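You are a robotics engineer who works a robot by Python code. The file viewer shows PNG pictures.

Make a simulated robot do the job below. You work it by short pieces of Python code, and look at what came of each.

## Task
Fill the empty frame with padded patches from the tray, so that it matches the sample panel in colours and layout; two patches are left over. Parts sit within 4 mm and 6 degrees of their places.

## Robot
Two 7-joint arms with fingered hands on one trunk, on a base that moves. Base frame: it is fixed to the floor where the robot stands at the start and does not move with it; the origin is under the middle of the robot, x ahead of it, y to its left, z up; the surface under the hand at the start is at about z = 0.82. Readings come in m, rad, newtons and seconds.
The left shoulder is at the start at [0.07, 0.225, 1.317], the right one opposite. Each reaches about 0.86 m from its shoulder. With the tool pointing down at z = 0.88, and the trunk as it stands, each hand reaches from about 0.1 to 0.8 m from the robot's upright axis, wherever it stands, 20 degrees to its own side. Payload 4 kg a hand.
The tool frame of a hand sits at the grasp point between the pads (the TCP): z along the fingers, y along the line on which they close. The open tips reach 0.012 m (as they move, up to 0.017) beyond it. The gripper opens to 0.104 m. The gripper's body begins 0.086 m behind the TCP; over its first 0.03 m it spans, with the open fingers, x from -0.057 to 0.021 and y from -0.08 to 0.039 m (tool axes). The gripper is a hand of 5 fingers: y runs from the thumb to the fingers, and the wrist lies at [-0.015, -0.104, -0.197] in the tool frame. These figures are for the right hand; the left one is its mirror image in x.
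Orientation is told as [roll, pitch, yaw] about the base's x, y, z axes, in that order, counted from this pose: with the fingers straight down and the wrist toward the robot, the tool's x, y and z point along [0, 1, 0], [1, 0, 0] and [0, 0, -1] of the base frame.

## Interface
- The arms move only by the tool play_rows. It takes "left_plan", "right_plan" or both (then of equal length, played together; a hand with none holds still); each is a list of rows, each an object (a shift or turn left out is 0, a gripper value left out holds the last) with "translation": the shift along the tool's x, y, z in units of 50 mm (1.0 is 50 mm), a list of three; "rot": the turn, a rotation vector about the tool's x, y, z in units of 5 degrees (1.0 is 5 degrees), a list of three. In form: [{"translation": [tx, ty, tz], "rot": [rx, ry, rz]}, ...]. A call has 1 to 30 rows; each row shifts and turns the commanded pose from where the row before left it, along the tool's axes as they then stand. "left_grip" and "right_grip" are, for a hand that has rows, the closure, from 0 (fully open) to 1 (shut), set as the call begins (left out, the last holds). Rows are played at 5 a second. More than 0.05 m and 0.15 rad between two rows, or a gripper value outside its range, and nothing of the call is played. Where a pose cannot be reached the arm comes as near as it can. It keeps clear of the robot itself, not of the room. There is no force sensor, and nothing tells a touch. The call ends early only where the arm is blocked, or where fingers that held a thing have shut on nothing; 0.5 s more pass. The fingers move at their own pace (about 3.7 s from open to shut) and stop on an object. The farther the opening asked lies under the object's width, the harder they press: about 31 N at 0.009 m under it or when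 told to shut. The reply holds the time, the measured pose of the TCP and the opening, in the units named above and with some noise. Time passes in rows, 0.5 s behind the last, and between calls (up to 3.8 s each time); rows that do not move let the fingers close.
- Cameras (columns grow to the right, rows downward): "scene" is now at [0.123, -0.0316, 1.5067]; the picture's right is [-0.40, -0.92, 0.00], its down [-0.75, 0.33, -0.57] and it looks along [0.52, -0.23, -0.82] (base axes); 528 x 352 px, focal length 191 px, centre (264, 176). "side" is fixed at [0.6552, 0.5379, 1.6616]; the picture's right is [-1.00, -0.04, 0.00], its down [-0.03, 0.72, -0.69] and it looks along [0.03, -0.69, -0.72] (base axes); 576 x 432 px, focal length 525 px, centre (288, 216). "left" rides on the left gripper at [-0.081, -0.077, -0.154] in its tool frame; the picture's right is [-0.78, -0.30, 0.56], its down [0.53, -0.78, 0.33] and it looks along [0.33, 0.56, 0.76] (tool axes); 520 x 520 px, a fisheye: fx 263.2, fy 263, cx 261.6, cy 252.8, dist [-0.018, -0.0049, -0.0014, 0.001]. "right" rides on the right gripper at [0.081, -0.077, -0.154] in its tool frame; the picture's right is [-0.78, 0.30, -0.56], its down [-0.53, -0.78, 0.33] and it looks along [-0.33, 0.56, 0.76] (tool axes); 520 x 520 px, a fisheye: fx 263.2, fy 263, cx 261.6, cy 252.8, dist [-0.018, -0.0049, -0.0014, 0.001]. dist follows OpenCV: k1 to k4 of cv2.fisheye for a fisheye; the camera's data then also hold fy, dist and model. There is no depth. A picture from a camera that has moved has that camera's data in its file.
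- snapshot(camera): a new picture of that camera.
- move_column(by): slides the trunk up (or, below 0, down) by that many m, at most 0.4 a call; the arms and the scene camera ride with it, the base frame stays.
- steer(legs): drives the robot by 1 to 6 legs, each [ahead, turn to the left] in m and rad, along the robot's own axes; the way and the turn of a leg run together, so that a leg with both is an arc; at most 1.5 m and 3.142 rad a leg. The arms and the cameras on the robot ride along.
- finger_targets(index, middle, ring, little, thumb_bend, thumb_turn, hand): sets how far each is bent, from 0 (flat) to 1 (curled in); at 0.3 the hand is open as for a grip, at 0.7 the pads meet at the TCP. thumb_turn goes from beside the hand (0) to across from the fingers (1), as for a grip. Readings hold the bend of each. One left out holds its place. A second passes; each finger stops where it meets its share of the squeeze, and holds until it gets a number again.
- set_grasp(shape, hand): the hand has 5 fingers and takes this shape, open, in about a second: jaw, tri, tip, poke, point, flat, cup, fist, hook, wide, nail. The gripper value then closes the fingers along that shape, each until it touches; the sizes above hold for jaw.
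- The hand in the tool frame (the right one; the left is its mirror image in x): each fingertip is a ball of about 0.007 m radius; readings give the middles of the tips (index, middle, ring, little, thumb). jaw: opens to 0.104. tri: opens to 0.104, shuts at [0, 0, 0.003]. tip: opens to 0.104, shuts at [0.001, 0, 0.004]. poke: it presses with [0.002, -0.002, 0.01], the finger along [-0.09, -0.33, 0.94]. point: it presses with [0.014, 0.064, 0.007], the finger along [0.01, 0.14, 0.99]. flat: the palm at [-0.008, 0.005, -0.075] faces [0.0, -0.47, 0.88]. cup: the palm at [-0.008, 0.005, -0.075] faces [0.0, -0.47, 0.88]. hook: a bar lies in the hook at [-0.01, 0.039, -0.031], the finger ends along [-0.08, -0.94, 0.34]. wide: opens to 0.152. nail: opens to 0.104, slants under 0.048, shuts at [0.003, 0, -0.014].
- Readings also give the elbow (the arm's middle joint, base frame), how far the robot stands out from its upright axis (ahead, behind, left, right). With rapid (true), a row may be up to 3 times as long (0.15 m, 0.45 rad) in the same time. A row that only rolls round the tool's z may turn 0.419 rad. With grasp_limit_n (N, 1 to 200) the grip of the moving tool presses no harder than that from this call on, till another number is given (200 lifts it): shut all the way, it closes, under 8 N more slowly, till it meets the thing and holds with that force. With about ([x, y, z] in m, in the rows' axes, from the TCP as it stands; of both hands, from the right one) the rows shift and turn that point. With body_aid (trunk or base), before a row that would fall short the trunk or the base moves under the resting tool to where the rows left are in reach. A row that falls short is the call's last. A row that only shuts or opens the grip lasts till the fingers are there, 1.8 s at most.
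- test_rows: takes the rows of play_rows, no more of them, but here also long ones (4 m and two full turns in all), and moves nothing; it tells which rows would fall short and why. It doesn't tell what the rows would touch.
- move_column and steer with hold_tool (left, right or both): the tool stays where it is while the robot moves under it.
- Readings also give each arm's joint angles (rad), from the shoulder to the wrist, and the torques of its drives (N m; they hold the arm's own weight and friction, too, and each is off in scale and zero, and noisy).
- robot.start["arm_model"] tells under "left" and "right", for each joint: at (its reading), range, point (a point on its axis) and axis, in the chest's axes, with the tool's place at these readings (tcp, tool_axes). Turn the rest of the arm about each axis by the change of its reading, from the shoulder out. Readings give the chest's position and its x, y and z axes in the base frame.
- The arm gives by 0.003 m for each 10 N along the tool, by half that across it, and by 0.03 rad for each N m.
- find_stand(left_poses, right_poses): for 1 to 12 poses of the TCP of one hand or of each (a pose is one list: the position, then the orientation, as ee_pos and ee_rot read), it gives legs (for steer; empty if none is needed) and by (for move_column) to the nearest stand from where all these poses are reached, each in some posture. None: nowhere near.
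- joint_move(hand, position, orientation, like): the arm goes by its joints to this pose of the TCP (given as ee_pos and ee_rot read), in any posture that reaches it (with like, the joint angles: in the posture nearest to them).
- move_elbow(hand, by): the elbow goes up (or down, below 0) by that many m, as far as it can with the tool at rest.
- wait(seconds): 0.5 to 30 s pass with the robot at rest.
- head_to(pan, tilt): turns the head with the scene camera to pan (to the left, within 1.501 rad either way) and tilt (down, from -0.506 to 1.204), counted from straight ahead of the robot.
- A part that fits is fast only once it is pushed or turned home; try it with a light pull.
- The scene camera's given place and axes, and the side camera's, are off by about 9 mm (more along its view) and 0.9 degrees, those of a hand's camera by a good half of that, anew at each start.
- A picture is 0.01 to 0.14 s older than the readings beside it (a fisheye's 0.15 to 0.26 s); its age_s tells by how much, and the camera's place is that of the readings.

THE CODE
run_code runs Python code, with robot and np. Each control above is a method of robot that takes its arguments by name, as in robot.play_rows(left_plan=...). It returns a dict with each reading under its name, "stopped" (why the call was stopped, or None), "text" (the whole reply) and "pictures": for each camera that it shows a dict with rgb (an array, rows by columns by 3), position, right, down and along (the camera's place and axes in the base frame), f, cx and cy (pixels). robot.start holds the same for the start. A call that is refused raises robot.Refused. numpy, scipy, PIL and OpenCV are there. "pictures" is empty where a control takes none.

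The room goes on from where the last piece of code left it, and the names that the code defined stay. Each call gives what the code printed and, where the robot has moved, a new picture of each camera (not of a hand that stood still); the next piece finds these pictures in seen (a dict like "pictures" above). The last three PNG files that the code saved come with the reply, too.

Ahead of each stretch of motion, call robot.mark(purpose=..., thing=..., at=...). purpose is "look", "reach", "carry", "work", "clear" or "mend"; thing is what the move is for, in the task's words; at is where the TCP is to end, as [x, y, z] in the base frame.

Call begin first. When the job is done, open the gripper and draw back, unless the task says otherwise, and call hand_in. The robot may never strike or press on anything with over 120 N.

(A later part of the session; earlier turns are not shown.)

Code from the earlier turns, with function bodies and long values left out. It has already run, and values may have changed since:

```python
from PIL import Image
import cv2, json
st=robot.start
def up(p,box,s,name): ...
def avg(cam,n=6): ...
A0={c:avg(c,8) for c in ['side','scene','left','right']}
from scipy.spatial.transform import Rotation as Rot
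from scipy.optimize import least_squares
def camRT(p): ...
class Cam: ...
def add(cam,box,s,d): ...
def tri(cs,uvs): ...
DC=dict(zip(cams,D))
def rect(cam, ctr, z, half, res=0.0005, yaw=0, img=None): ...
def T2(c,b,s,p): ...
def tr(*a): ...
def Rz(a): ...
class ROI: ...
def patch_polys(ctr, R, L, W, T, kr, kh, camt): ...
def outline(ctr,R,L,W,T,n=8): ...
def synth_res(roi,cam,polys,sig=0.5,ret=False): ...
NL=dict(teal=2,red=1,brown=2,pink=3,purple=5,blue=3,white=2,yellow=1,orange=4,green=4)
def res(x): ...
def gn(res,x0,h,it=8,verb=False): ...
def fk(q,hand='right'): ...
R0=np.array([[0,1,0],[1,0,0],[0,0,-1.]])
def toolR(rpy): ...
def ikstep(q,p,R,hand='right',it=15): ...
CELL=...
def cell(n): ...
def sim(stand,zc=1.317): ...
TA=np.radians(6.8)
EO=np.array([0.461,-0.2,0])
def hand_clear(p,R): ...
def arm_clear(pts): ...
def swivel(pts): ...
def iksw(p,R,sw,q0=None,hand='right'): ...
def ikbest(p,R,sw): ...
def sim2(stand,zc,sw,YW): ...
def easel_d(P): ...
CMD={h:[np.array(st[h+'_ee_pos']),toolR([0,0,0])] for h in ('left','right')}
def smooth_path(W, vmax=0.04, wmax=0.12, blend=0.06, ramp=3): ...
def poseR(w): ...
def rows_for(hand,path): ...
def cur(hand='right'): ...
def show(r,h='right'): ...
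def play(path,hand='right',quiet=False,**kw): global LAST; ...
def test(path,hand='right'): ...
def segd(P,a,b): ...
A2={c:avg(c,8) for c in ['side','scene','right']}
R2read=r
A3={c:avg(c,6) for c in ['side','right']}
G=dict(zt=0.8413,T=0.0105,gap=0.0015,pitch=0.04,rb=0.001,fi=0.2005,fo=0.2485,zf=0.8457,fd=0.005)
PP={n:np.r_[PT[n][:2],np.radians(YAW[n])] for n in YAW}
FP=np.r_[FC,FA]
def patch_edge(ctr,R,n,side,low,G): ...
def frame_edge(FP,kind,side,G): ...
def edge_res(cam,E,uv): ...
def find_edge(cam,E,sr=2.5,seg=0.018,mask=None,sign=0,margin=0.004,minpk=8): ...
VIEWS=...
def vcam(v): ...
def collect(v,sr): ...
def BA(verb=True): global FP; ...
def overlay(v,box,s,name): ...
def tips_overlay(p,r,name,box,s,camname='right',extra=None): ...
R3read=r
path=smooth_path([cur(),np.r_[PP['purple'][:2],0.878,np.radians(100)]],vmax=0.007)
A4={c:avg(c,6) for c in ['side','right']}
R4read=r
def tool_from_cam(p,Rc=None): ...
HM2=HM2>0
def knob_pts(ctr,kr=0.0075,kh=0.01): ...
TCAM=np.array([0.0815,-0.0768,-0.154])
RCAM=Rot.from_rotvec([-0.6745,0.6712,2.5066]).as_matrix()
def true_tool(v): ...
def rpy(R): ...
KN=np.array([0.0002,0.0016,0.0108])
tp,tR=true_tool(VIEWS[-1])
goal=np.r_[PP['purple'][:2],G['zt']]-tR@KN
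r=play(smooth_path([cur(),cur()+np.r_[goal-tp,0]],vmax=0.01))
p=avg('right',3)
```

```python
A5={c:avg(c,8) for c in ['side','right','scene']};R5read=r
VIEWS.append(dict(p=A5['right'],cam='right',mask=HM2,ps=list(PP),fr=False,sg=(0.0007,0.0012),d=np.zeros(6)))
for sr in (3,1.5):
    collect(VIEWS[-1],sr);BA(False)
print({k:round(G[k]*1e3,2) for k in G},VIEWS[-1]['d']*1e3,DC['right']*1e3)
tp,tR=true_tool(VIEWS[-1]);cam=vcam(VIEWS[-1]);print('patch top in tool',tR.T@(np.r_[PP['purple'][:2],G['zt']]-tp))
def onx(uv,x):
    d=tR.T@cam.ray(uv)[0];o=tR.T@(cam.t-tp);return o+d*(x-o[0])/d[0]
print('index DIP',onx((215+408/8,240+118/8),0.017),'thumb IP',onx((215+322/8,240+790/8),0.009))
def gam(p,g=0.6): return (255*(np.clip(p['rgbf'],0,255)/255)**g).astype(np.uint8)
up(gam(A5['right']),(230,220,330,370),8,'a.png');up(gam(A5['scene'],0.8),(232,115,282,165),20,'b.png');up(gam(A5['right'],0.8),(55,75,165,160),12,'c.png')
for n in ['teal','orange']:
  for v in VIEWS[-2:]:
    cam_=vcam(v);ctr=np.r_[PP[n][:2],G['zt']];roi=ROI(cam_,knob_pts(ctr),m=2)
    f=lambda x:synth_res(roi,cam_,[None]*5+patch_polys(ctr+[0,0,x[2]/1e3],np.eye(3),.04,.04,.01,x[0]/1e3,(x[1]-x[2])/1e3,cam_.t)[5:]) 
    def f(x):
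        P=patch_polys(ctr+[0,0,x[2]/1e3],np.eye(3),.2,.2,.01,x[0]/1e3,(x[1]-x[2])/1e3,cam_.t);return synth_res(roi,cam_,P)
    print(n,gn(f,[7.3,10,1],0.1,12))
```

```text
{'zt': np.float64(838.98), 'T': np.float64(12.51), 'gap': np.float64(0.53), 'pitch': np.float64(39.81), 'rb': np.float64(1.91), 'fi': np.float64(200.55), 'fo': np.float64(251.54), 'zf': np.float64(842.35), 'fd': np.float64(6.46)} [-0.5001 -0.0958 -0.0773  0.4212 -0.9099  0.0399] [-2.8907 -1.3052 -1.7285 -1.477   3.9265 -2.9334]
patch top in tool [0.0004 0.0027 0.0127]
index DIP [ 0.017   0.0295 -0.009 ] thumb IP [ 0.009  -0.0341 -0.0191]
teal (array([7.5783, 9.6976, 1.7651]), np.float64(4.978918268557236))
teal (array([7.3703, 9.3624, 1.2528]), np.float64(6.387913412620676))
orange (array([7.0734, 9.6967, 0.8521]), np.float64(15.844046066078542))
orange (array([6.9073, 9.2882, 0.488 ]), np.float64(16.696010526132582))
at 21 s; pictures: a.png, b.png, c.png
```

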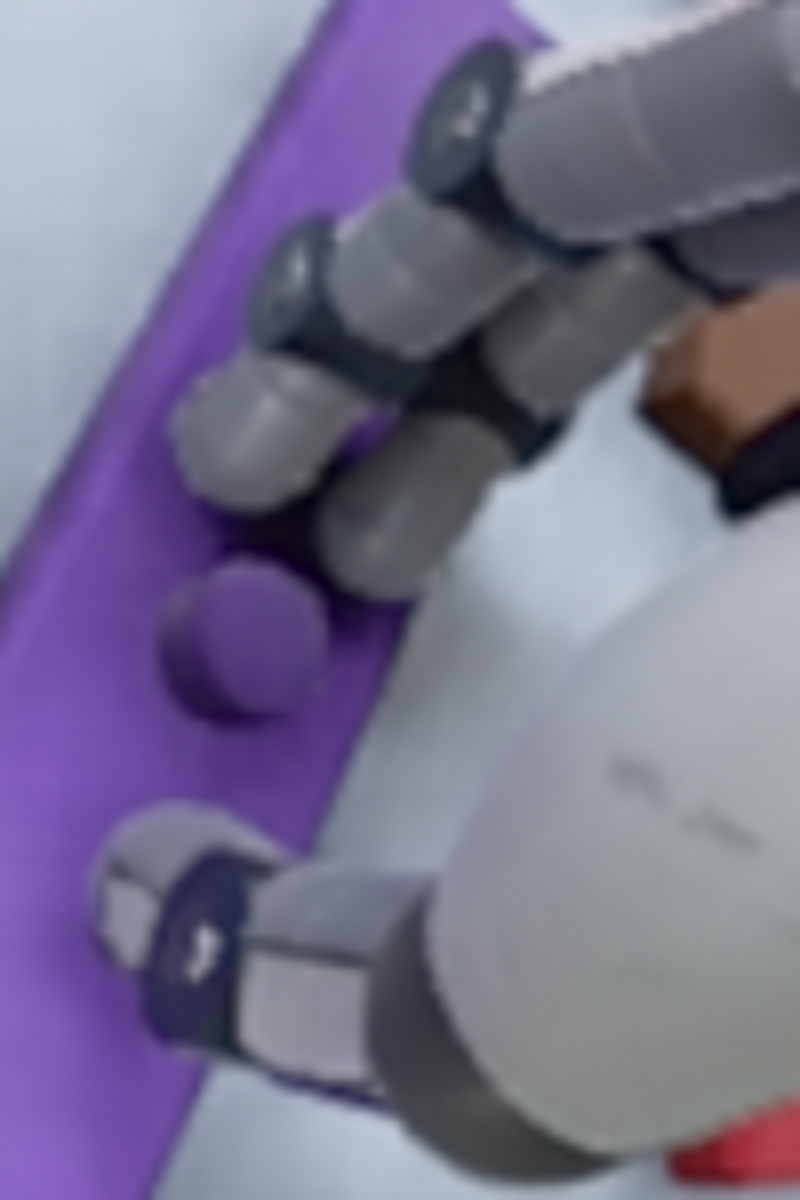

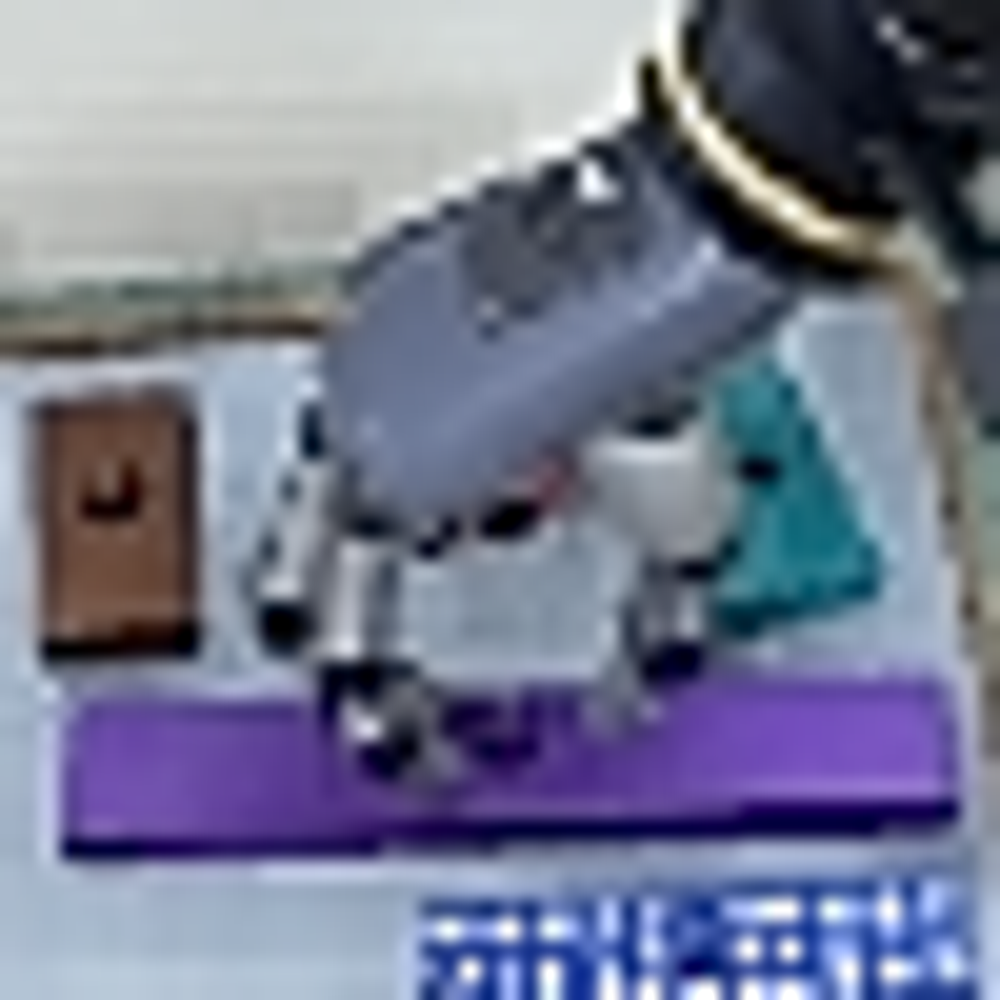

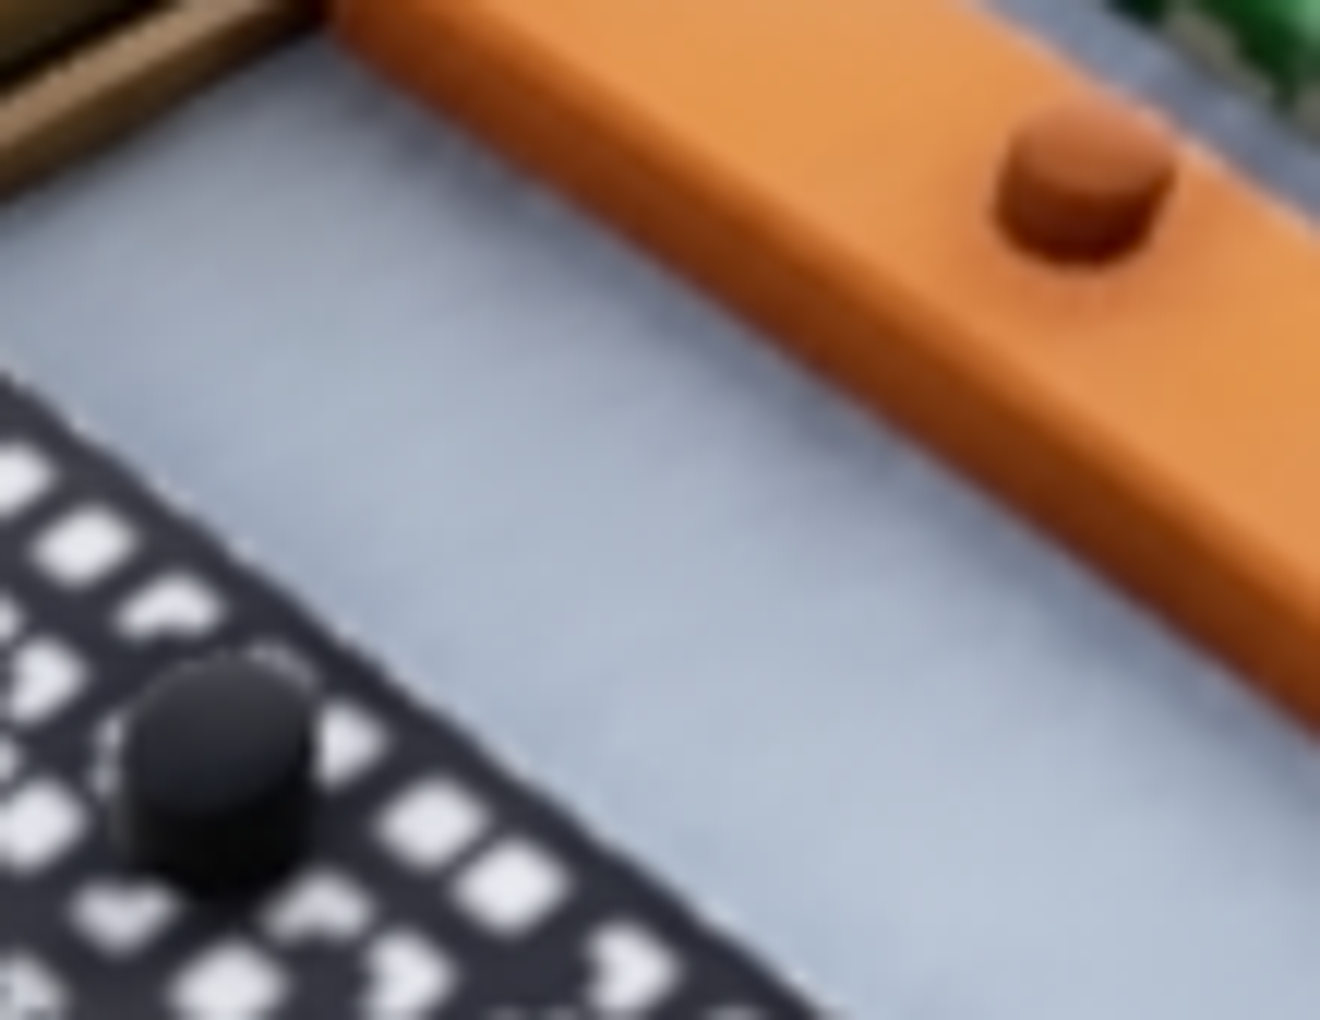

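```python
c0=cur();r=play([c0+[0,0.0007,0.002,0]]*6,right_grip=1.0,grasp_limit_n=10)
print(r['right_joint torques'],r['right_fingertips'],r['right_bend'])
p=avg('right',3);print(tool_from_cam(p)[0])
up(gam(p),(215,230,315,370),8,'a.png')
```

```text
t 23.0 stop None pos [0.7857, -0.0421, 0.8525] rot [ 0.23 -0.17 99.81] gap 0.0059 q [ 62  25 -70  35 108 -64 -81] elbow [0.5583, -0.2862, 1.1412] chest [0.104, -0.108, 1.2772]
  err mm [-1.6165  0.3294  1.9845]
[15.95, 2.07, 4.06, 1.26, 0.28, 0.11, -0.08] [[0.0092, 0.0071, 0.0044], [-0.0087, 0.0074, 0.0043], [-0.0246, -0.0066, -0.0581], [-0.0364, -0.0083, -0.0634], [0.0002, -0.0125, 0.0032]] [0.69, 0.69, 0.97, 0.98, 0.66, 1.0]
[ 0.7851 -0.0415  0.8524]
at 23 s; pictures: scene, right, side, a.png
```

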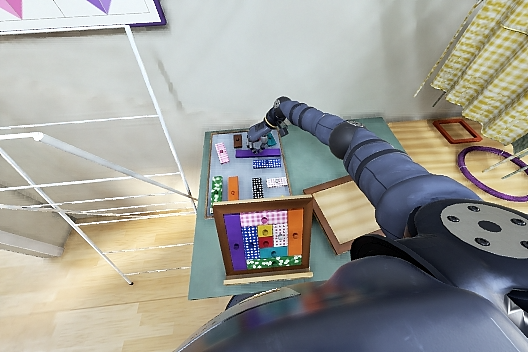

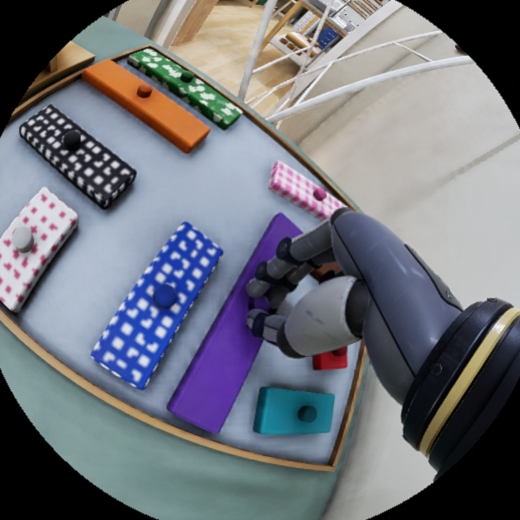

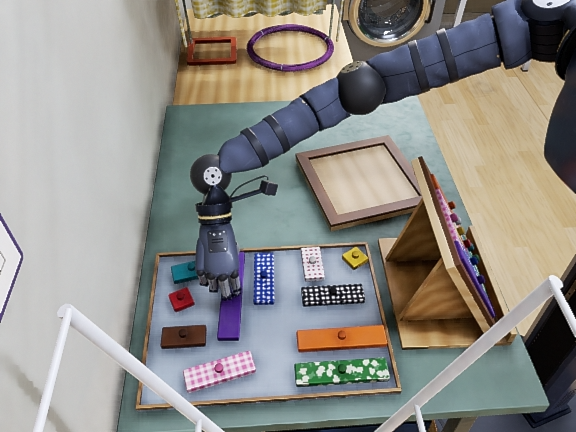

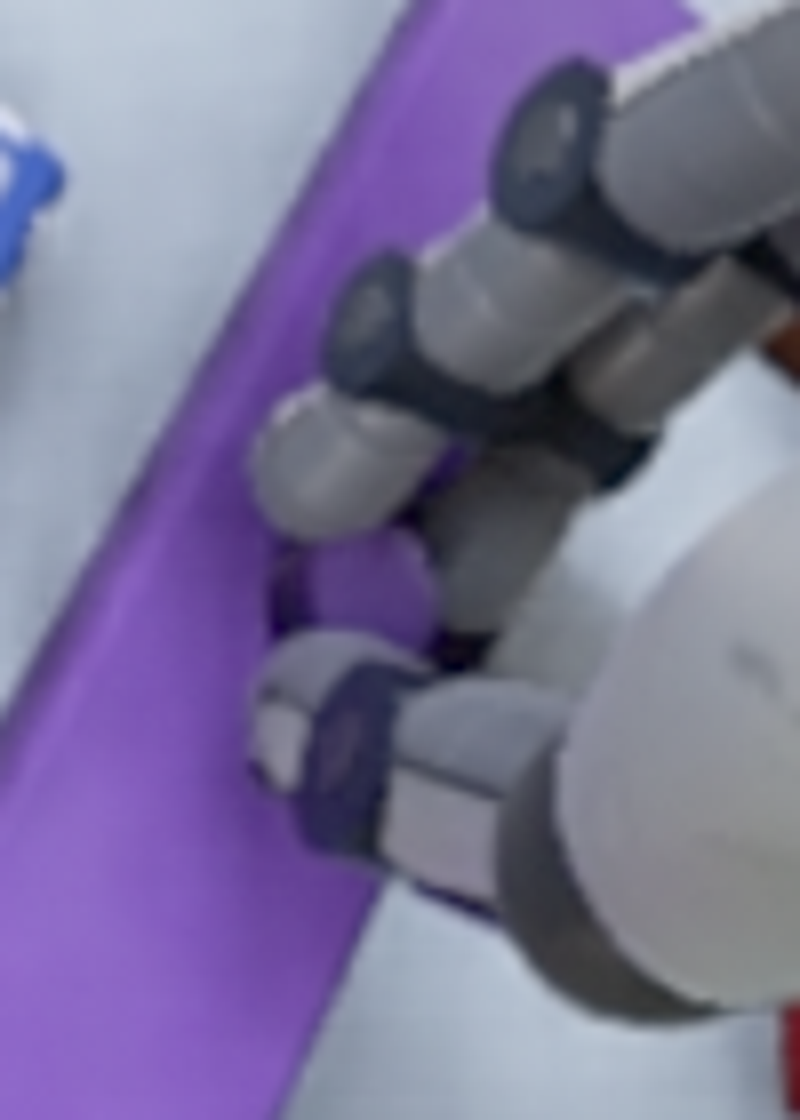

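```python
robot.mark(purpose='carry',thing='purple patch',at=[0.49,-0.31,0.861])
r=play(smooth_path([cur(),cur()+[0,0,0.035,0]],vmax=0.012))
print(r['right_joint torques'],r['right_fingertips'],r['right_bend'])
A6=avg('right',4);print(tool_from_cam(A6)[0])
up(gam(A6,0.8),(140,190,360,450),4,'a.png')
```

```text
t 24.7 stop None pos [0.7873, -0.0424, 0.8861] rot [ 0.23 -0.06 99.69] gap 0.0056 q [ 65  29 -72  43 108 -64 -76] elbow [0.5642, -0.3064, 1.1553] chest [0.1056, -0.1089, 1.2778]
  err mm [-0.0165  0.0294  0.5845]
[17.5, 2.33, 5.71, 2.26, 0.69, 0.35, 0.02] [[0.0092, 0.0071, 0.0044], [-0.0089, 0.0074, 0.0045], [-0.0256, -0.0045, -0.0647], [-0.0367, -0.0059, -0.0694], [0.0002, -0.0125, 0.0032]] [0.69, 0.69, 1.0, 1.0, 0.66, 1.0]
[ 0.7856 -0.0416  0.8868]
at 25 s; pictures: scene, right, side, a.png
```

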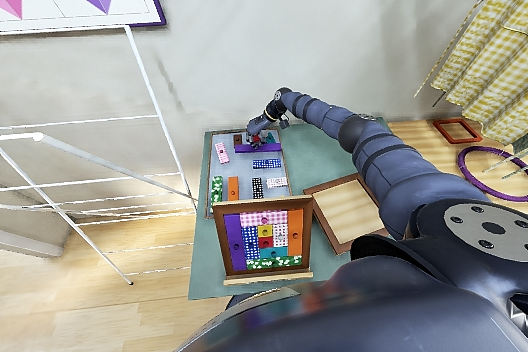

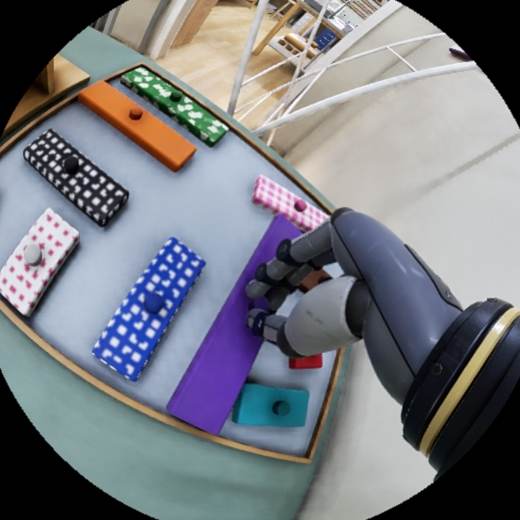

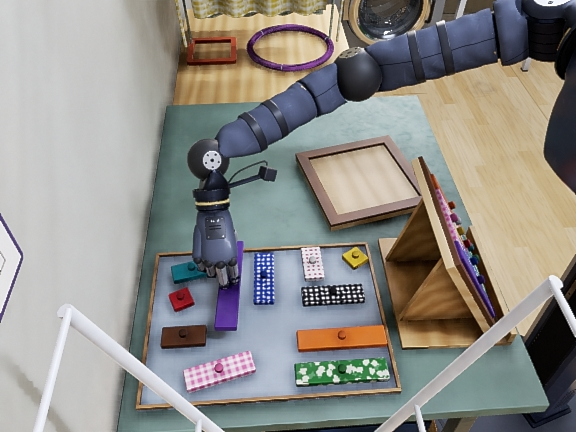

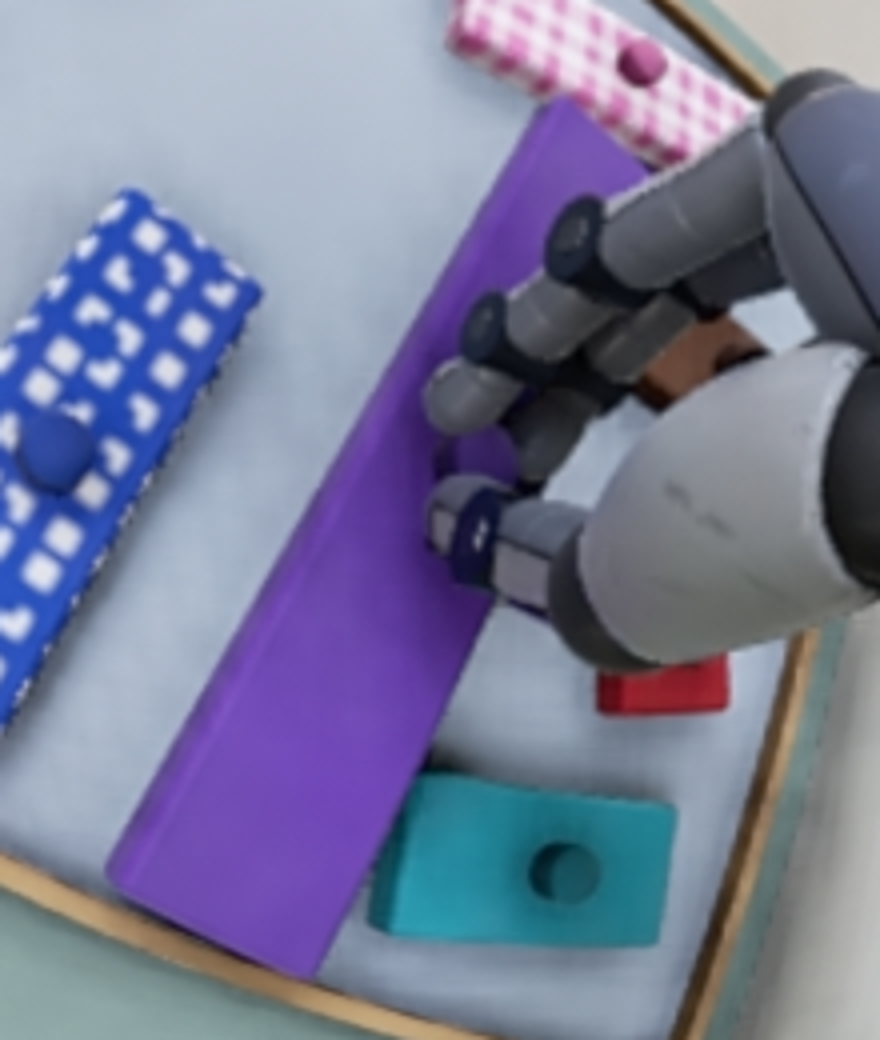

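```python
HM3=np.zeros((520,520),np.uint8)
cv2.fillPoly(HM3,[np.array([(243,292),(252,264),(276,236),(325,218),(340,200),(400,232),(460,295),(520,295),(520,480),(430,480),(396,405),(360,346),(296,361),(276,352),(250,337),(243,322)],np.int32)],1);HM3=HM3>0
def hand_cam(p):
    q=dict(p);q.update(position=TCAM,right=RCAM[:,0],down=RCAM[:,1],along=RCAM[:,2]);return Cam(q,DC['right'])
def edge_res(cam,E,uv):
    p,d,hl,o,rb=E;ry=cam.ray(uv);n=np.cross(ry,d);sn=np.linalg.norm(n,axis=1);n/=sn[:,None];n*=np.sign(n@o)[:,None]
    dist=np.linalg.norm(np.cross(p-cam.t,d))/sn
    return (n@(cam.t-p)-rb)/dist*cam.fx
KN=np.array([0.0003,0.0002,0.0127])
def fit_held(p,n,rel,name=None,mask=None,sz=0.0004,stilt=0.012,srs=(5,3,1.5)):
    # rel: patch heading minus hand heading; result in the tool frame
    cam=hand_cam(p);Rp0=R0.T@Rz(rel);x=np.r_[KN,0,0,0];mask=HM3 if mask is None else mask
    pose=lambda x:(x[:3],Rp0@Rot.from_rotvec(x[3:]).as_matrix())
    for sr in srs:
        c,R=pose(x);o=[]
        for s in range(4):
            E=patch_edge(c,R,n,s,False,G);low=E[3]@(cam.t-E[0])>0
            uv=find_edge(cam,patch_edge(c,R,n,s,low,G),sr,seg=0.008,mask=mask)
            if len(uv): o.append((n,s,low,uv))
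        def res(x,raw=False):
            c,R=pose(x);r=np.concatenate([edge_res(cam,patch_edge(c,R,n,s,low,G),uv) for _,s,low,uv in o])
            if raw: return r
            r=r/(0.25*sr);return np.r_[np.sign(r)*np.sqrt(np.log1p(r*r)),(x[:3]-KN)/[0.001,0.0015,sz],x[3:5]/stilt,x[5]/0.1]
        x=least_squares(res,x,x_scale=1e-3).x
    rr=res(x,True);print('held',n,'at mm',x[:3]*1e3,'tilt,yaw deg',np.degrees(x[3:]),'pts',[(s,len(u)) for _,s,_,u in o],'med',np.median(abs(rr)).round(2),'max',abs(rr).max().round(2))
    if name:
        uv=cam.proj(outline(*pose(x),NL[n]*.04,.04,.012));b=tuple(np.r_[uv.min(0)-25,uv.max(0)+25].astype(int).tolist());overlay(dict(p=p,obs=o),b,int(np.clip(900//max(b[2]-b[0],b[3]-b[1]),3,8)),name)
    return pose(x)
hc,hR=fit_held(A6,'purple',PP['purple'][2]-np.radians(99.75),'a.png')
def slot(n,du=0,dv=0): return FP[:2]+Rz(FP[2])[:2,:2]@(np.array(CELL[n][:2])*G['pitch']+[du,dv])
def check(path,n=None,hc=None,hR=None):
    h=[hand_clear(w[:3],poseR(w)) for w in path];o='rows %d hand-easel %.3f at row %d'%(len(path),min(h),np.argmin(h))
    if n: o+=' patch-easel %.3f'%min(easel_d(outline(w[:3]+poseR(w)@hc,poseR(w)@hR,NL[n]*.04,.04,.012,3)).min() for w in path)
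    print(o)
def relyaw(hR): v=R0@hR[:,0];return np.arctan2(v[1],v[0])
yw=FP[2]-relyaw(hR);s=slot('purple',0,-0.0005);print(s,np.degrees(yw))
path=smooth_path([cur(),[0.66,-0.25,0.90,np.radians(55)],[s[0],s[1],0.895,yw],[s[0],s[1],0.874,yw]],vmax=0.035,blend=0.08);check(path,'purple',hc,hR);test(path)
```

```text
held purple at mm [-0.0681 -1.5421 12.5963] tilt,yaw deg [-0.1318  0.2614 -0.311 ] pts [(0, 2), (1, 24), (2, 4), (3, 9)] med 0.03 max 0.99
[ 0.4908 -0.3085] 26.95698130993301
rows 16 hand-easel 0.024 at row 11 patch-easel 0.080
every row is in reach
right fingertips at the last pose, as now bent (base frame): [[0.493, -0.297, 0.87], [0.501, -0.313, 0.87], [0.497, -0.333, 0.939], [0.502, -0.344, 0.944], [0.479, -0.314, 0.871]]
at 25 s; pictures: scene, side, a.png
```

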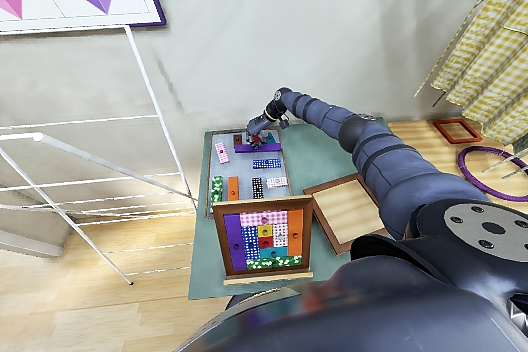

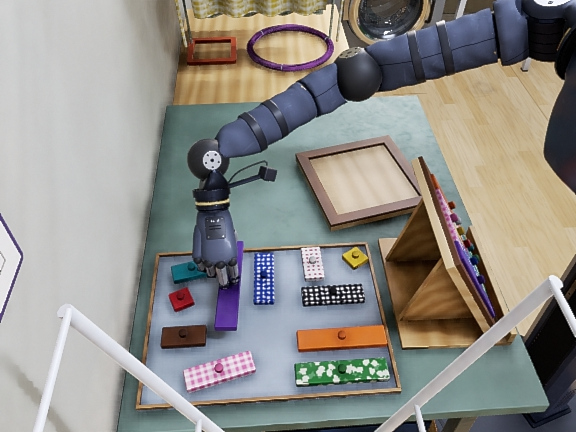

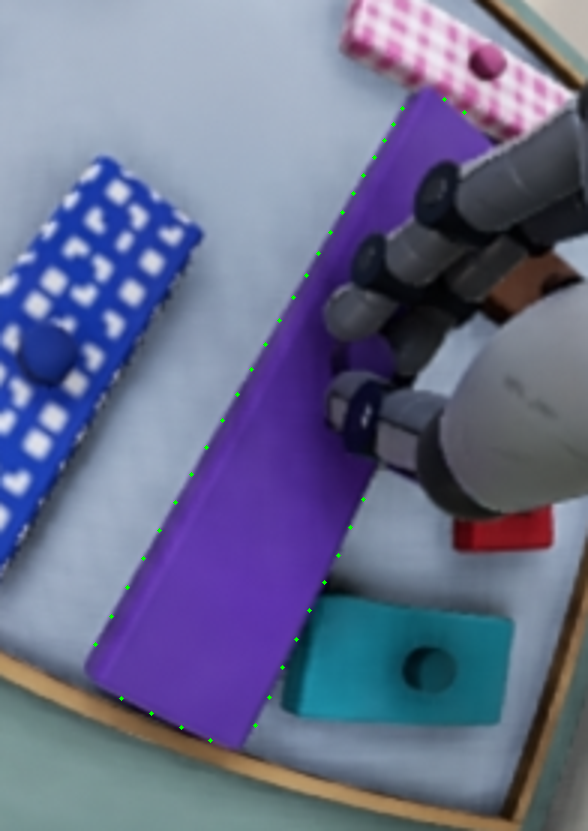

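```python
KN=np.array([0.0,-0.0013,0.0126])
g=np.r_[s,0]-toolR([0,0,yw])@hc
path=smooth_path([cur(),[0.65,-0.28,0.90,np.radians(55)],[g[0],g[1],0.895,yw],[g[0],g[1],0.874,yw]],vmax=0.035,blend=0.08);check(path,'purple',hc,hR)
r=play(path);print(r['right_joint torques'])
A7=avg('right',5);hc,hR=fit_held(A7,'purple',relyaw(hR))
up(gam(A7,0.8),(120,170,440,500),4,'a.png')
```

```text
rows 16 hand-easel 0.026 at row 15 patch-easel 0.083
t 28.3 stop None pos [0.4913, -0.3075, 0.8749] rot [ 0.11  0.23 26.7 ] gap 0.0056 q [  39   96 -102  138  -15  -42   97] elbow [0.3841, -0.5955, 1.2862] chest [0.1052, -0.109, 1.2779]
  err mm [-0.8895  0.1955  0.9   ]
[2.45, 8.0, 3.93, 3.44, -0.44, 0.06, 0.02]
held purple at mm [ 1.8554 -1.2701 12.7261] tilt,yaw deg [-0.1049  0.7099  1.3227] pts [(0, 3), (1, 21), (2, 4), (3, 9)] med 0.46 max 1.64
at 28 s; pictures: scene, right, side, a.png
```

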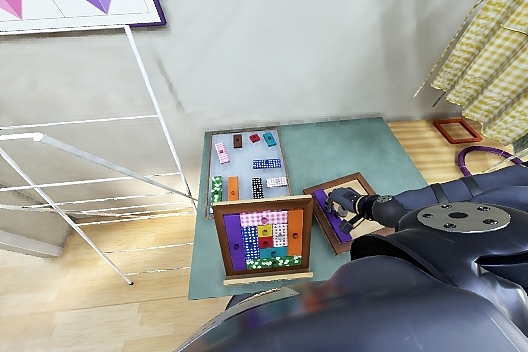

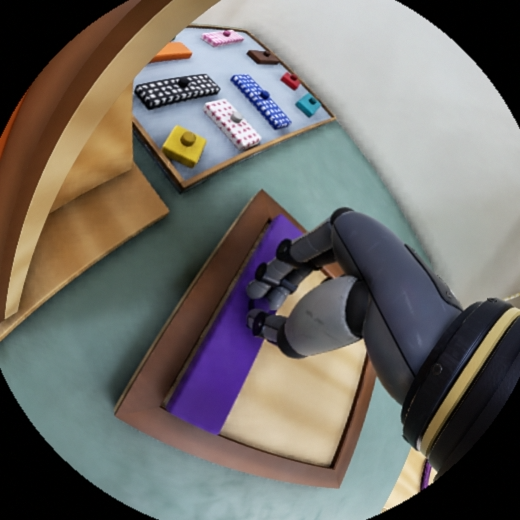

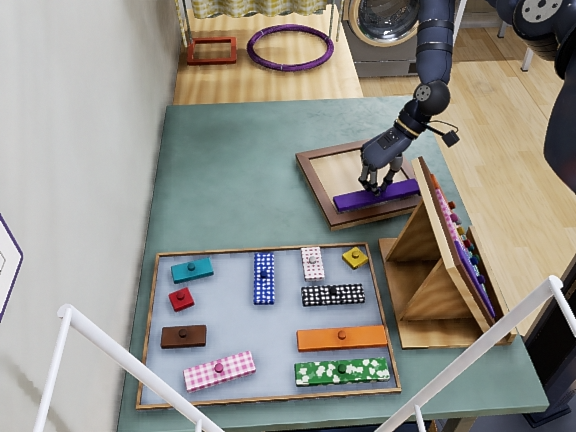

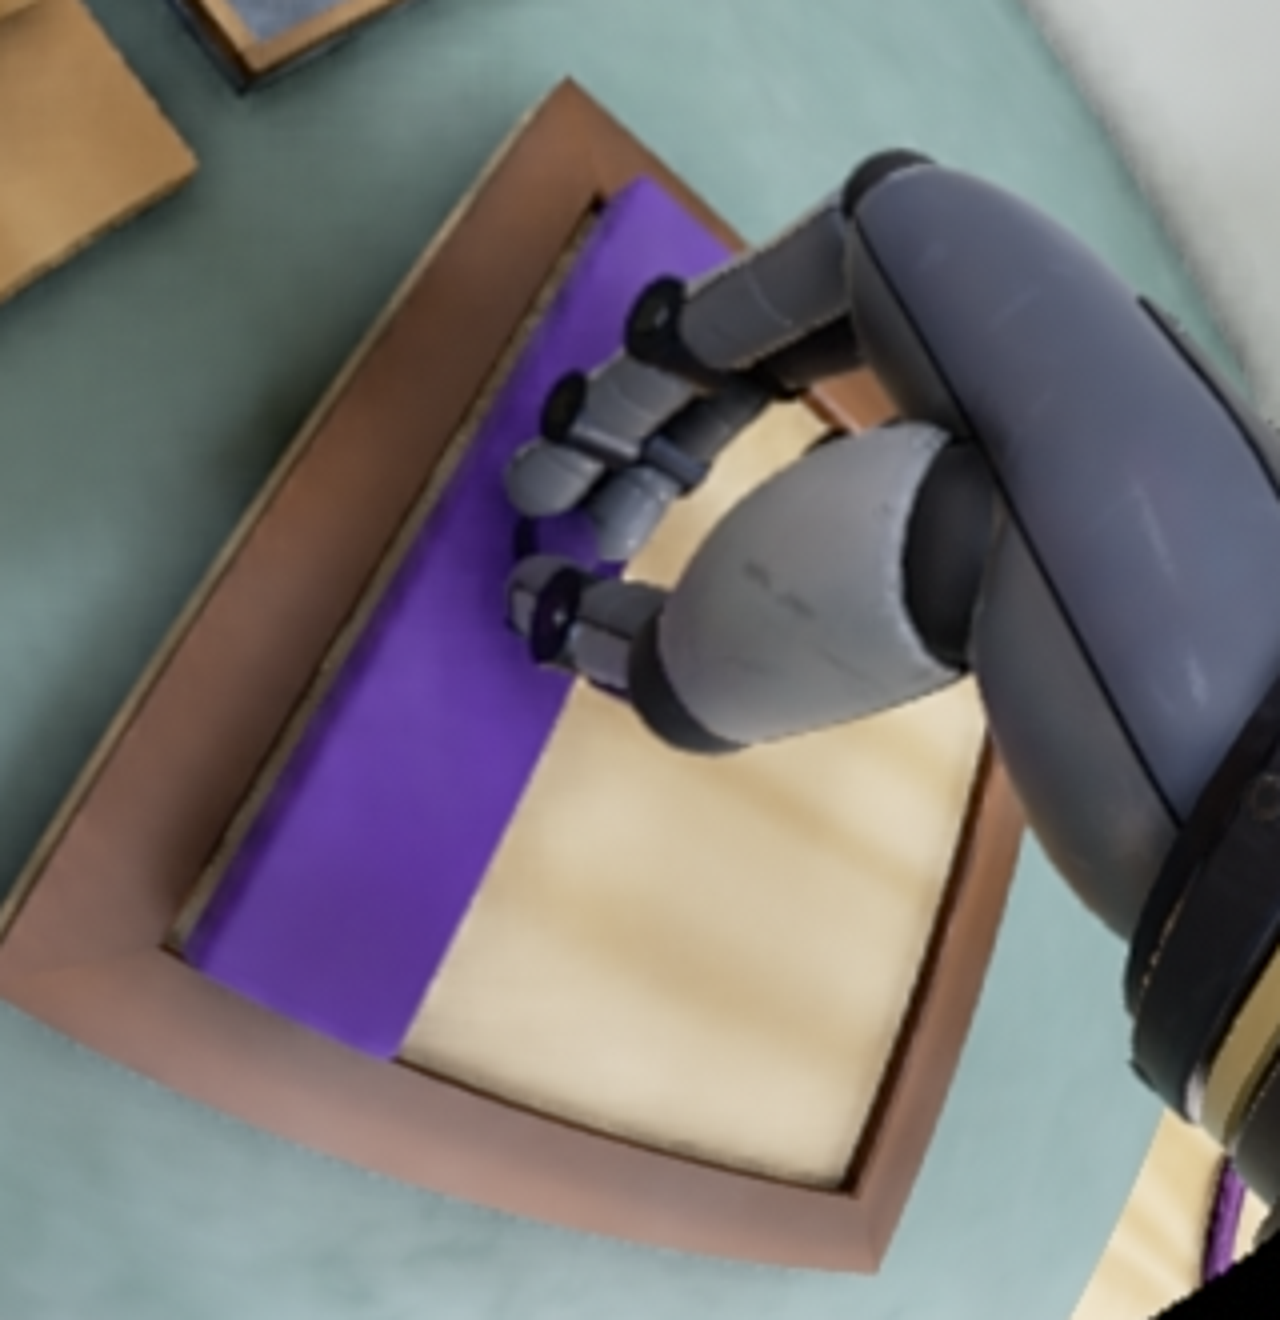

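```python
hc,hR=fit_held(A6,'purple',PP['purple'][2]-np.radians(99.75));hc2,hR2=fit_held(A7,'purple',relyaw(hR),srs=(1.5,1.2))
def sil(cam,pts,d=3):
    m=np.zeros((520,520),np.uint8);cv2.fillConvexPoly(m,cv2.convexHull(cam.proj(pts).round().astype(np.int32)),1)
    return cv2.dilate(m,cv2.getStructuringElement(cv2.MORPH_ELLIPSE,(2*d+1,2*d+1)))>0
def sil_patch(cam,c,R,n,d=2):
    m=np.zeros((520,520),bool);k=NL[n]*2
    for i in range(k): m|=sil(cam,outline(c+R[:,0]*(i+.5-k/2)*0.0199,R,0.0199,0.0395,0.012,3),d)
    return m
def easel_mask(cam):
    poly=np.array([[0.003,1.052],[-0.022,1.068],[-0.165,0.86],[-0.165,0.82],[0.035,0.82],[0.035,0.84]]);m=np.zeros((520,520),bool)
    yy,xx=np.mgrid[2:520:4,2:520:4];d=cam.ray(np.c_[xx.ravel(),yy.ravel()])@Rz(TA);o=(cam.t-EO)@Rz(TA);t0=np.zeros(len(d));t1=np.full(len(d),9.)
    pl=[(np.array([0,-1,0.]),0.005),(np.array([0,1,0.]),0.258)]
    for i in range(6):
        a,b=poly[i],poly[(i+1)%6];nn=np.array([b[1]-a[1],0,a[0]-b[0]]);pl.append((nn,nn@[a[0],0,a[1]]))
    for nn,h in pl:
        dn=d@nn;t=(h-o@nn)/np.where(abs(dn)<1e-12,1e-12,dn);t0=np.where(dn<0,np.maximum(t0,t),t0);t1=np.where(dn>0,np.minimum(t1,t),t1)
    return np.kron((t0<t1).reshape(xx.shape),np.ones((4,4)))>0
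INTRAY=[n for n in PP if n!='purple']
v=dict(p=A7,cam='right',ps=list(INTRAY),fr=True,sg=(0.0007,0.0012),d=np.zeros(6))
v['mask']=HM3|sil_patch(hand_cam(A7),hc,hR,'purple',1)|easel_mask(vcam(v));VIEWS.append(v)
for sr in (2.5,1.5):
    collect(v,sr);BA(sr==1.5)
overlay(v,(100,20,400,500),3,'a.png')
def held_in_frame(v,n,hc,hR):
    tp,tR=true_tool(v);c=tp+tR@hc;R=Rz(FP[2]).T@tR@hR;l=Rz(FP[2]).T@(c-np.r_[FP[:2],0]);a=(np.degrees(np.arctan2(R[1,0],R[0,0]))-CELL[n][2]+45)%90-45
    print(n,'in frame u,v mm',(l[:2]*1e3).round(2),'off slot',((l[:2]-np.array(CELL[n][:2])*G['pitch'])*1e3).round(2),'top z',l[2].round(4),'yaw',a.round(2),'up',np.degrees(R[:2,2]).round(2));return l,np.radians(a)
hc,hR=fit_held(A6,'purple',relyaw(hR));held_in_frame(v,'purple',hc,hR);print(tool_from_cam(A7)[0],true_tool(v)[0])
```

```text
held purple at mm [-0.0553 -1.5531 12.5501] tilt,yaw deg [-0.0988  0.2444 -0.3072] pts [(0, 2), (1, 24), (2, 4), (3, 9)] med 0.03 max 1.03
held purple at mm [-0.1216 -1.5053 12.8921] tilt,yaw deg [ 0.057   0.6743 -0.1651] pts [(0, 2), (1, 24), (2, 4), (3, 9)] med 0.04 max 0.21
med res [(179, 0.1), (155, 0.11), (108, 0.16), (155, 0.07), (95, 0.08), (92, 0.09), (87, 0.08)]
handeye [-3.01   -0.7452 -1.9547  0.32    3.9583 -3.25  ] [1.5805 1.1634 2.033  1.8676 1.3385 2.3283]
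{'zt': (np.float64(839.42), np.float64(2.72)), 'T': (np.float64(13.36), np.float64(0.55)), 'gap': (np.float64(0.53), np.float64(0.12)), 'pitch': (np.float64(39.81), np.float64(0.12)), 'rb': (np.float64(2.54), np.float64(0.49)), 'fi': (np.float64(200.67), np.float64(0.54)), 'fo': (np.float64(250.87), np.float64(0.68)), 'zf': (np.float64(842.77), np.float64(2.72)), 'fd': (np.float64(7.18), np.float64(0.24))}
frame [ 0.5179 -0.3831] 19.81049883992108 [1.1727 1.046  3.0768]
[[ 1.1249 -0.7121 -0.5928  0.1063  1.0115 -0.1541]
 [-0.329   0.0084  0.842  -0.5265  0.3666 -1.1094]
 [-0.0052 -0.301   0.2727 -0.7827  0.6637  0.4899]
 [ 0.      0.     -0.     -0.      0.     -0.    ]
 [ 0.5205  0.4992 -0.4641 -0.7251  0.1868  0.4757]
 [-0.5182 -0.1158  0.0045  0.1901 -0.8933 -0.1166]
 [ 0.0312 -0.0434 -0.6885  1.824  -0.4601  0.1287]]
teal [ 0.8715 -0.0956] 19.7 [1.086  1.1883]
red [ 0.8803 -0.0253] 29.59 [1.1206 1.2192]
brown [0.8605 0.0537] 6.52 [1.0995 1.2002]
pink [0.7872 0.1181] 21.05 [1.0454 1.0924]
purple [ 0.785  -0.0414] 92.98 [0.8662 0.9682]
blue [ 0.7266 -0.0837] 94.33 [0.7616 0.8384]
white [ 0.6318 -0.1234] 97.51 [0.6695 0.6975]
yellow [ 0.545  -0.1413] 37.94 [0.6543 0.6586]
orange [0.578  0.0448] 6.56 [0.6513 0.6499]
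green [0.5792 0.1103] 6.36 [0.7964 0.7612]
black [ 0.593  -0.0497] 6.61 [0.6256 0.6127]
held purple at mm [-0.1377 -1.8046 12.5777] tilt,yaw deg [-0.1868  0.7338 -0.1011] pts [(0, 2), (1, 24), (2, 4), (3, 9)] med 0.03 max 0.33
purple in frame u,v mm [-1.27 80.38] off slot [-1.27  0.76] top z 0.863 yaw -0.3 up [0.82 0.02]
[ 0.4914 -0.3074  0.8751] [ 0.4911 -0.307   0.8756]
at 28 s; pictures: a.png
```

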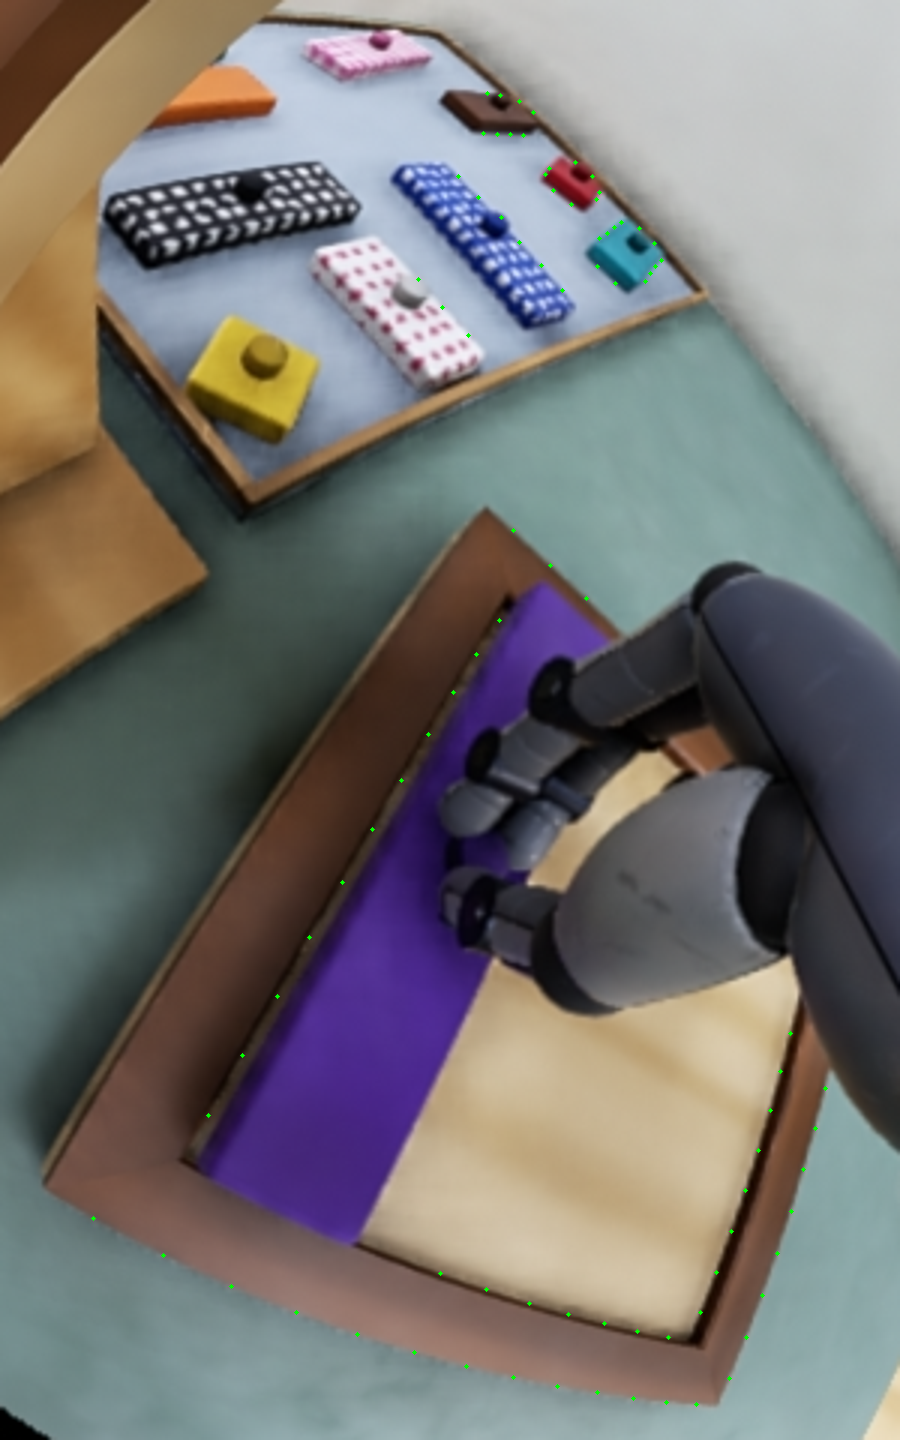

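```python
print('on tray:');fit_held(p,'purple',relyaw(hR))
def fit_view(v,srs=(2.5,1.5),sg=(0.0008,0.0012)):
    for sr in srs:
        collect(v,sr)
        def res(d,raw=False):
            cam=Cam(v['p'],DC[v['cam']]+d)
            r=np.concatenate([edge_res(cam,frame_edge(FP,k,s,G) if n=='F' else patch_edge(np.r_[PP[n][:2],G['zt']],Rz(PP[n][2]),n,s,k,G),uv) for n,s,k,uv in v['obs']])
            if raw: return r
            r=r/0.3;return np.r_[np.sign(r)*np.sqrt(np.log1p(r*r)),d[:3]/sg[0],d[3:]/sg[1]]
        v['d']=least_squares(res,v['d'],x_scale=1e-3).x
    rr=res(v['d'],True);print('view n',len(rr),'med',np.median(abs(rr)).round(2),'d',(v['d']*1e3).round(2))
def correction(l,a,n,du=0,dv=0):
    d=Rz(FP[2])[:2,:2]@(np.array(CELL[n][:2])*G['pitch']+[du,dv]-l[:2]);return np.r_[d,0,-a]
l,a=held_in_frame(v,'purple',hc,hR);d=correction(l,a,'purple',0,-0.0002);print(d)
c0=cur();r=play([c0+d+[0,0,-0.002,0],c0+d+[0,0,-0.0045,0]])
A8=avg('right',4)
v=dict(p=A8,cam='right',ps=[],fr=True,sg=(0.0007,0.0012),d=np.zeros(6));v['mask']=HM3|sil_patch(hand_cam(A8),hc,hR,'purple',1);fit_view(v)
fit_held(A8,'purple',relyaw(hR),srs=(1.5,1.2));l,a=held_in_frame(v,'purple',hc,hR);print(tool_from_cam(A8)[0],true_tool(v)[0],r['right_joint torques'])
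```

```text
on tray:
held purple at mm [ 0.2191 -1.3025 12.3452] tilt,yaw deg [-0.2468  0.3188  0.4053] pts [(0, 2), (1, 24), (2, 4), (3, 9)] med 0.04 max 0.14
purple in frame u,v mm [-1.27 80.38] off slot [-1.27  0.76] top z 0.863 yaw -0.3 up [0.82 0.02]
[ 0.0015 -0.0005  0.      0.0053]
t 29.0 stop None pos [0.4927, -0.3069, 0.8688] rot [ 0.06  0.17 27.16] gap 0.0056 q [  39   95 -102  137  -15  -41   98] elbow [0.3859, -0.5926, 1.283] chest [0.1055, -0.1091, 1.2779]
  err mm [-1.0086  1.2715 -0.7   ]
view n 48 med 0.06 d [ 0.34 -1.75 -0.81  0.77  0.66 -0.06]
held purple at mm [-0.0628 -1.693  12.561 ] tilt,yaw deg [-0.1592  0.6773  0.0124] pts [(0, 2), (1, 22), (2, 4), (3, 9)] med 0.05 max 0.42
purple in frame u,v mm [-0.37 79.98] off slot [-0.37  0.37] top z 0.8582 yaw 0.17 up [ 0.95 -0.03]
[ 0.4915 -0.3084  0.8693] [ 0.4921 -0.3071  0.8708] [3.42, 8.4, 4.15, 3.63, -0.32, 0.06, -0.05]
at 29 s; pictures: scene, right, side
```

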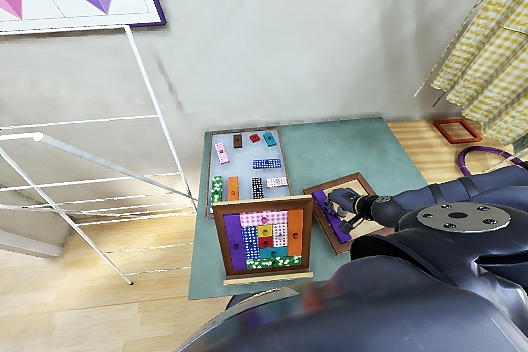

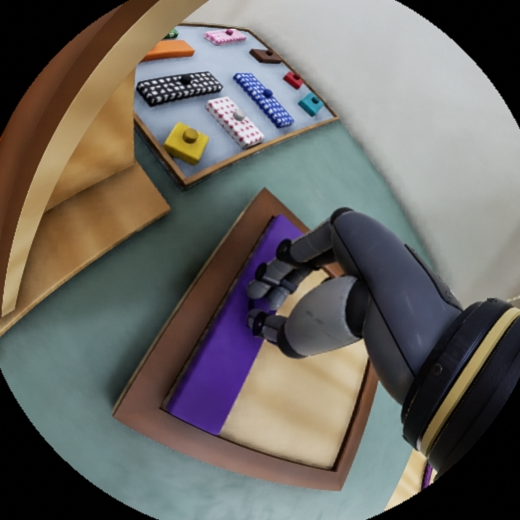

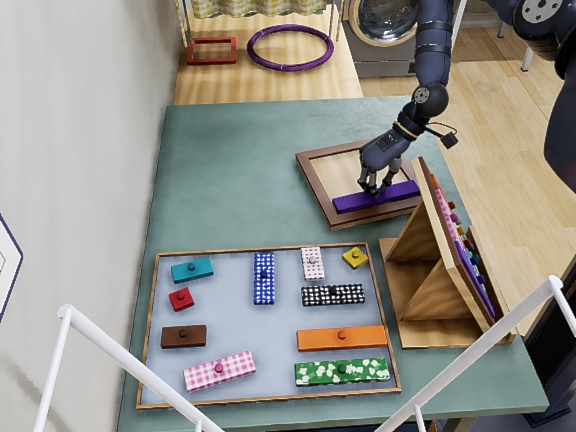

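```python
def fv(du,dv,dz=0,da=0): return np.r_[Rz(FP[2])[:2,:2]@[du/1e3,dv/1e3],dz/1e3,np.radians(da)]
c0=cur();r=play([c0+fv(0.4,-0.6,-1,-0.1),c0+fv(0.4,-0.6,-4,-0.1),c0+fv(0.4,-0.6,-7,-0.1),c0+fv(0.4,0.6,-8.5,-0.1),c0+fv(0.4,0.6,-9.8,-0.1)])
A9=avg('right',4)
v=dict(p=A9,cam='right',ps=[],fr=True,noin=[1],sg=(0.0007,0.0012),d=np.zeros(6));v['mask']=HM3|sil_patch(hand_cam(A9),hc,hR,'purple',1);fit_view(v)
hc,hR=fit_held(A9,'purple',relyaw(hR),srs=(1.5,1.2));l,a=held_in_frame(v,'purple',hc,hR);print(tool_from_cam(A9)[0],true_tool(v)[0],r['right_joint torques'])
up(gam(A9,0.7),(140,190,340,460),5,'a.png')
```

```text
t 30.2 stop None pos [0.492, -0.3077, 0.8618] rot [ 0.06  0.06 27.16] gap 0.0054 q [  38   94 -103  136  -17  -42   99] elbow [0.3894, -0.5918, 1.2754] chest [0.1033, -0.1085, 1.2773]
  err mm [-1.8816 -0.2285  2.1   ]
view n 38 med 0.09 d [-0.28  0.59 -0.2  -0.03 -0.6  -0.31]
held purple at mm [ 0.9647 -2.0993 11.8047] tilt,yaw deg [-0.4547 -0.0367  0.0164] pts [(0, 2), (1, 24), (2, 4), (3, 9)] med 0.09 max 0.48
purple in frame u,v mm [-0.55 80.86] off slot [-0.55  1.24] top z 0.8501 yaw 0.16 up [-0.02  0.34]
[ 0.493  -0.3069  0.8622] [ 0.4923 -0.3072  0.8619] [1.95, 7.27, 3.07, 2.51, -0.27, 0.22, 0.03]
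at 30 s; pictures: scene, right, side, a.png
```

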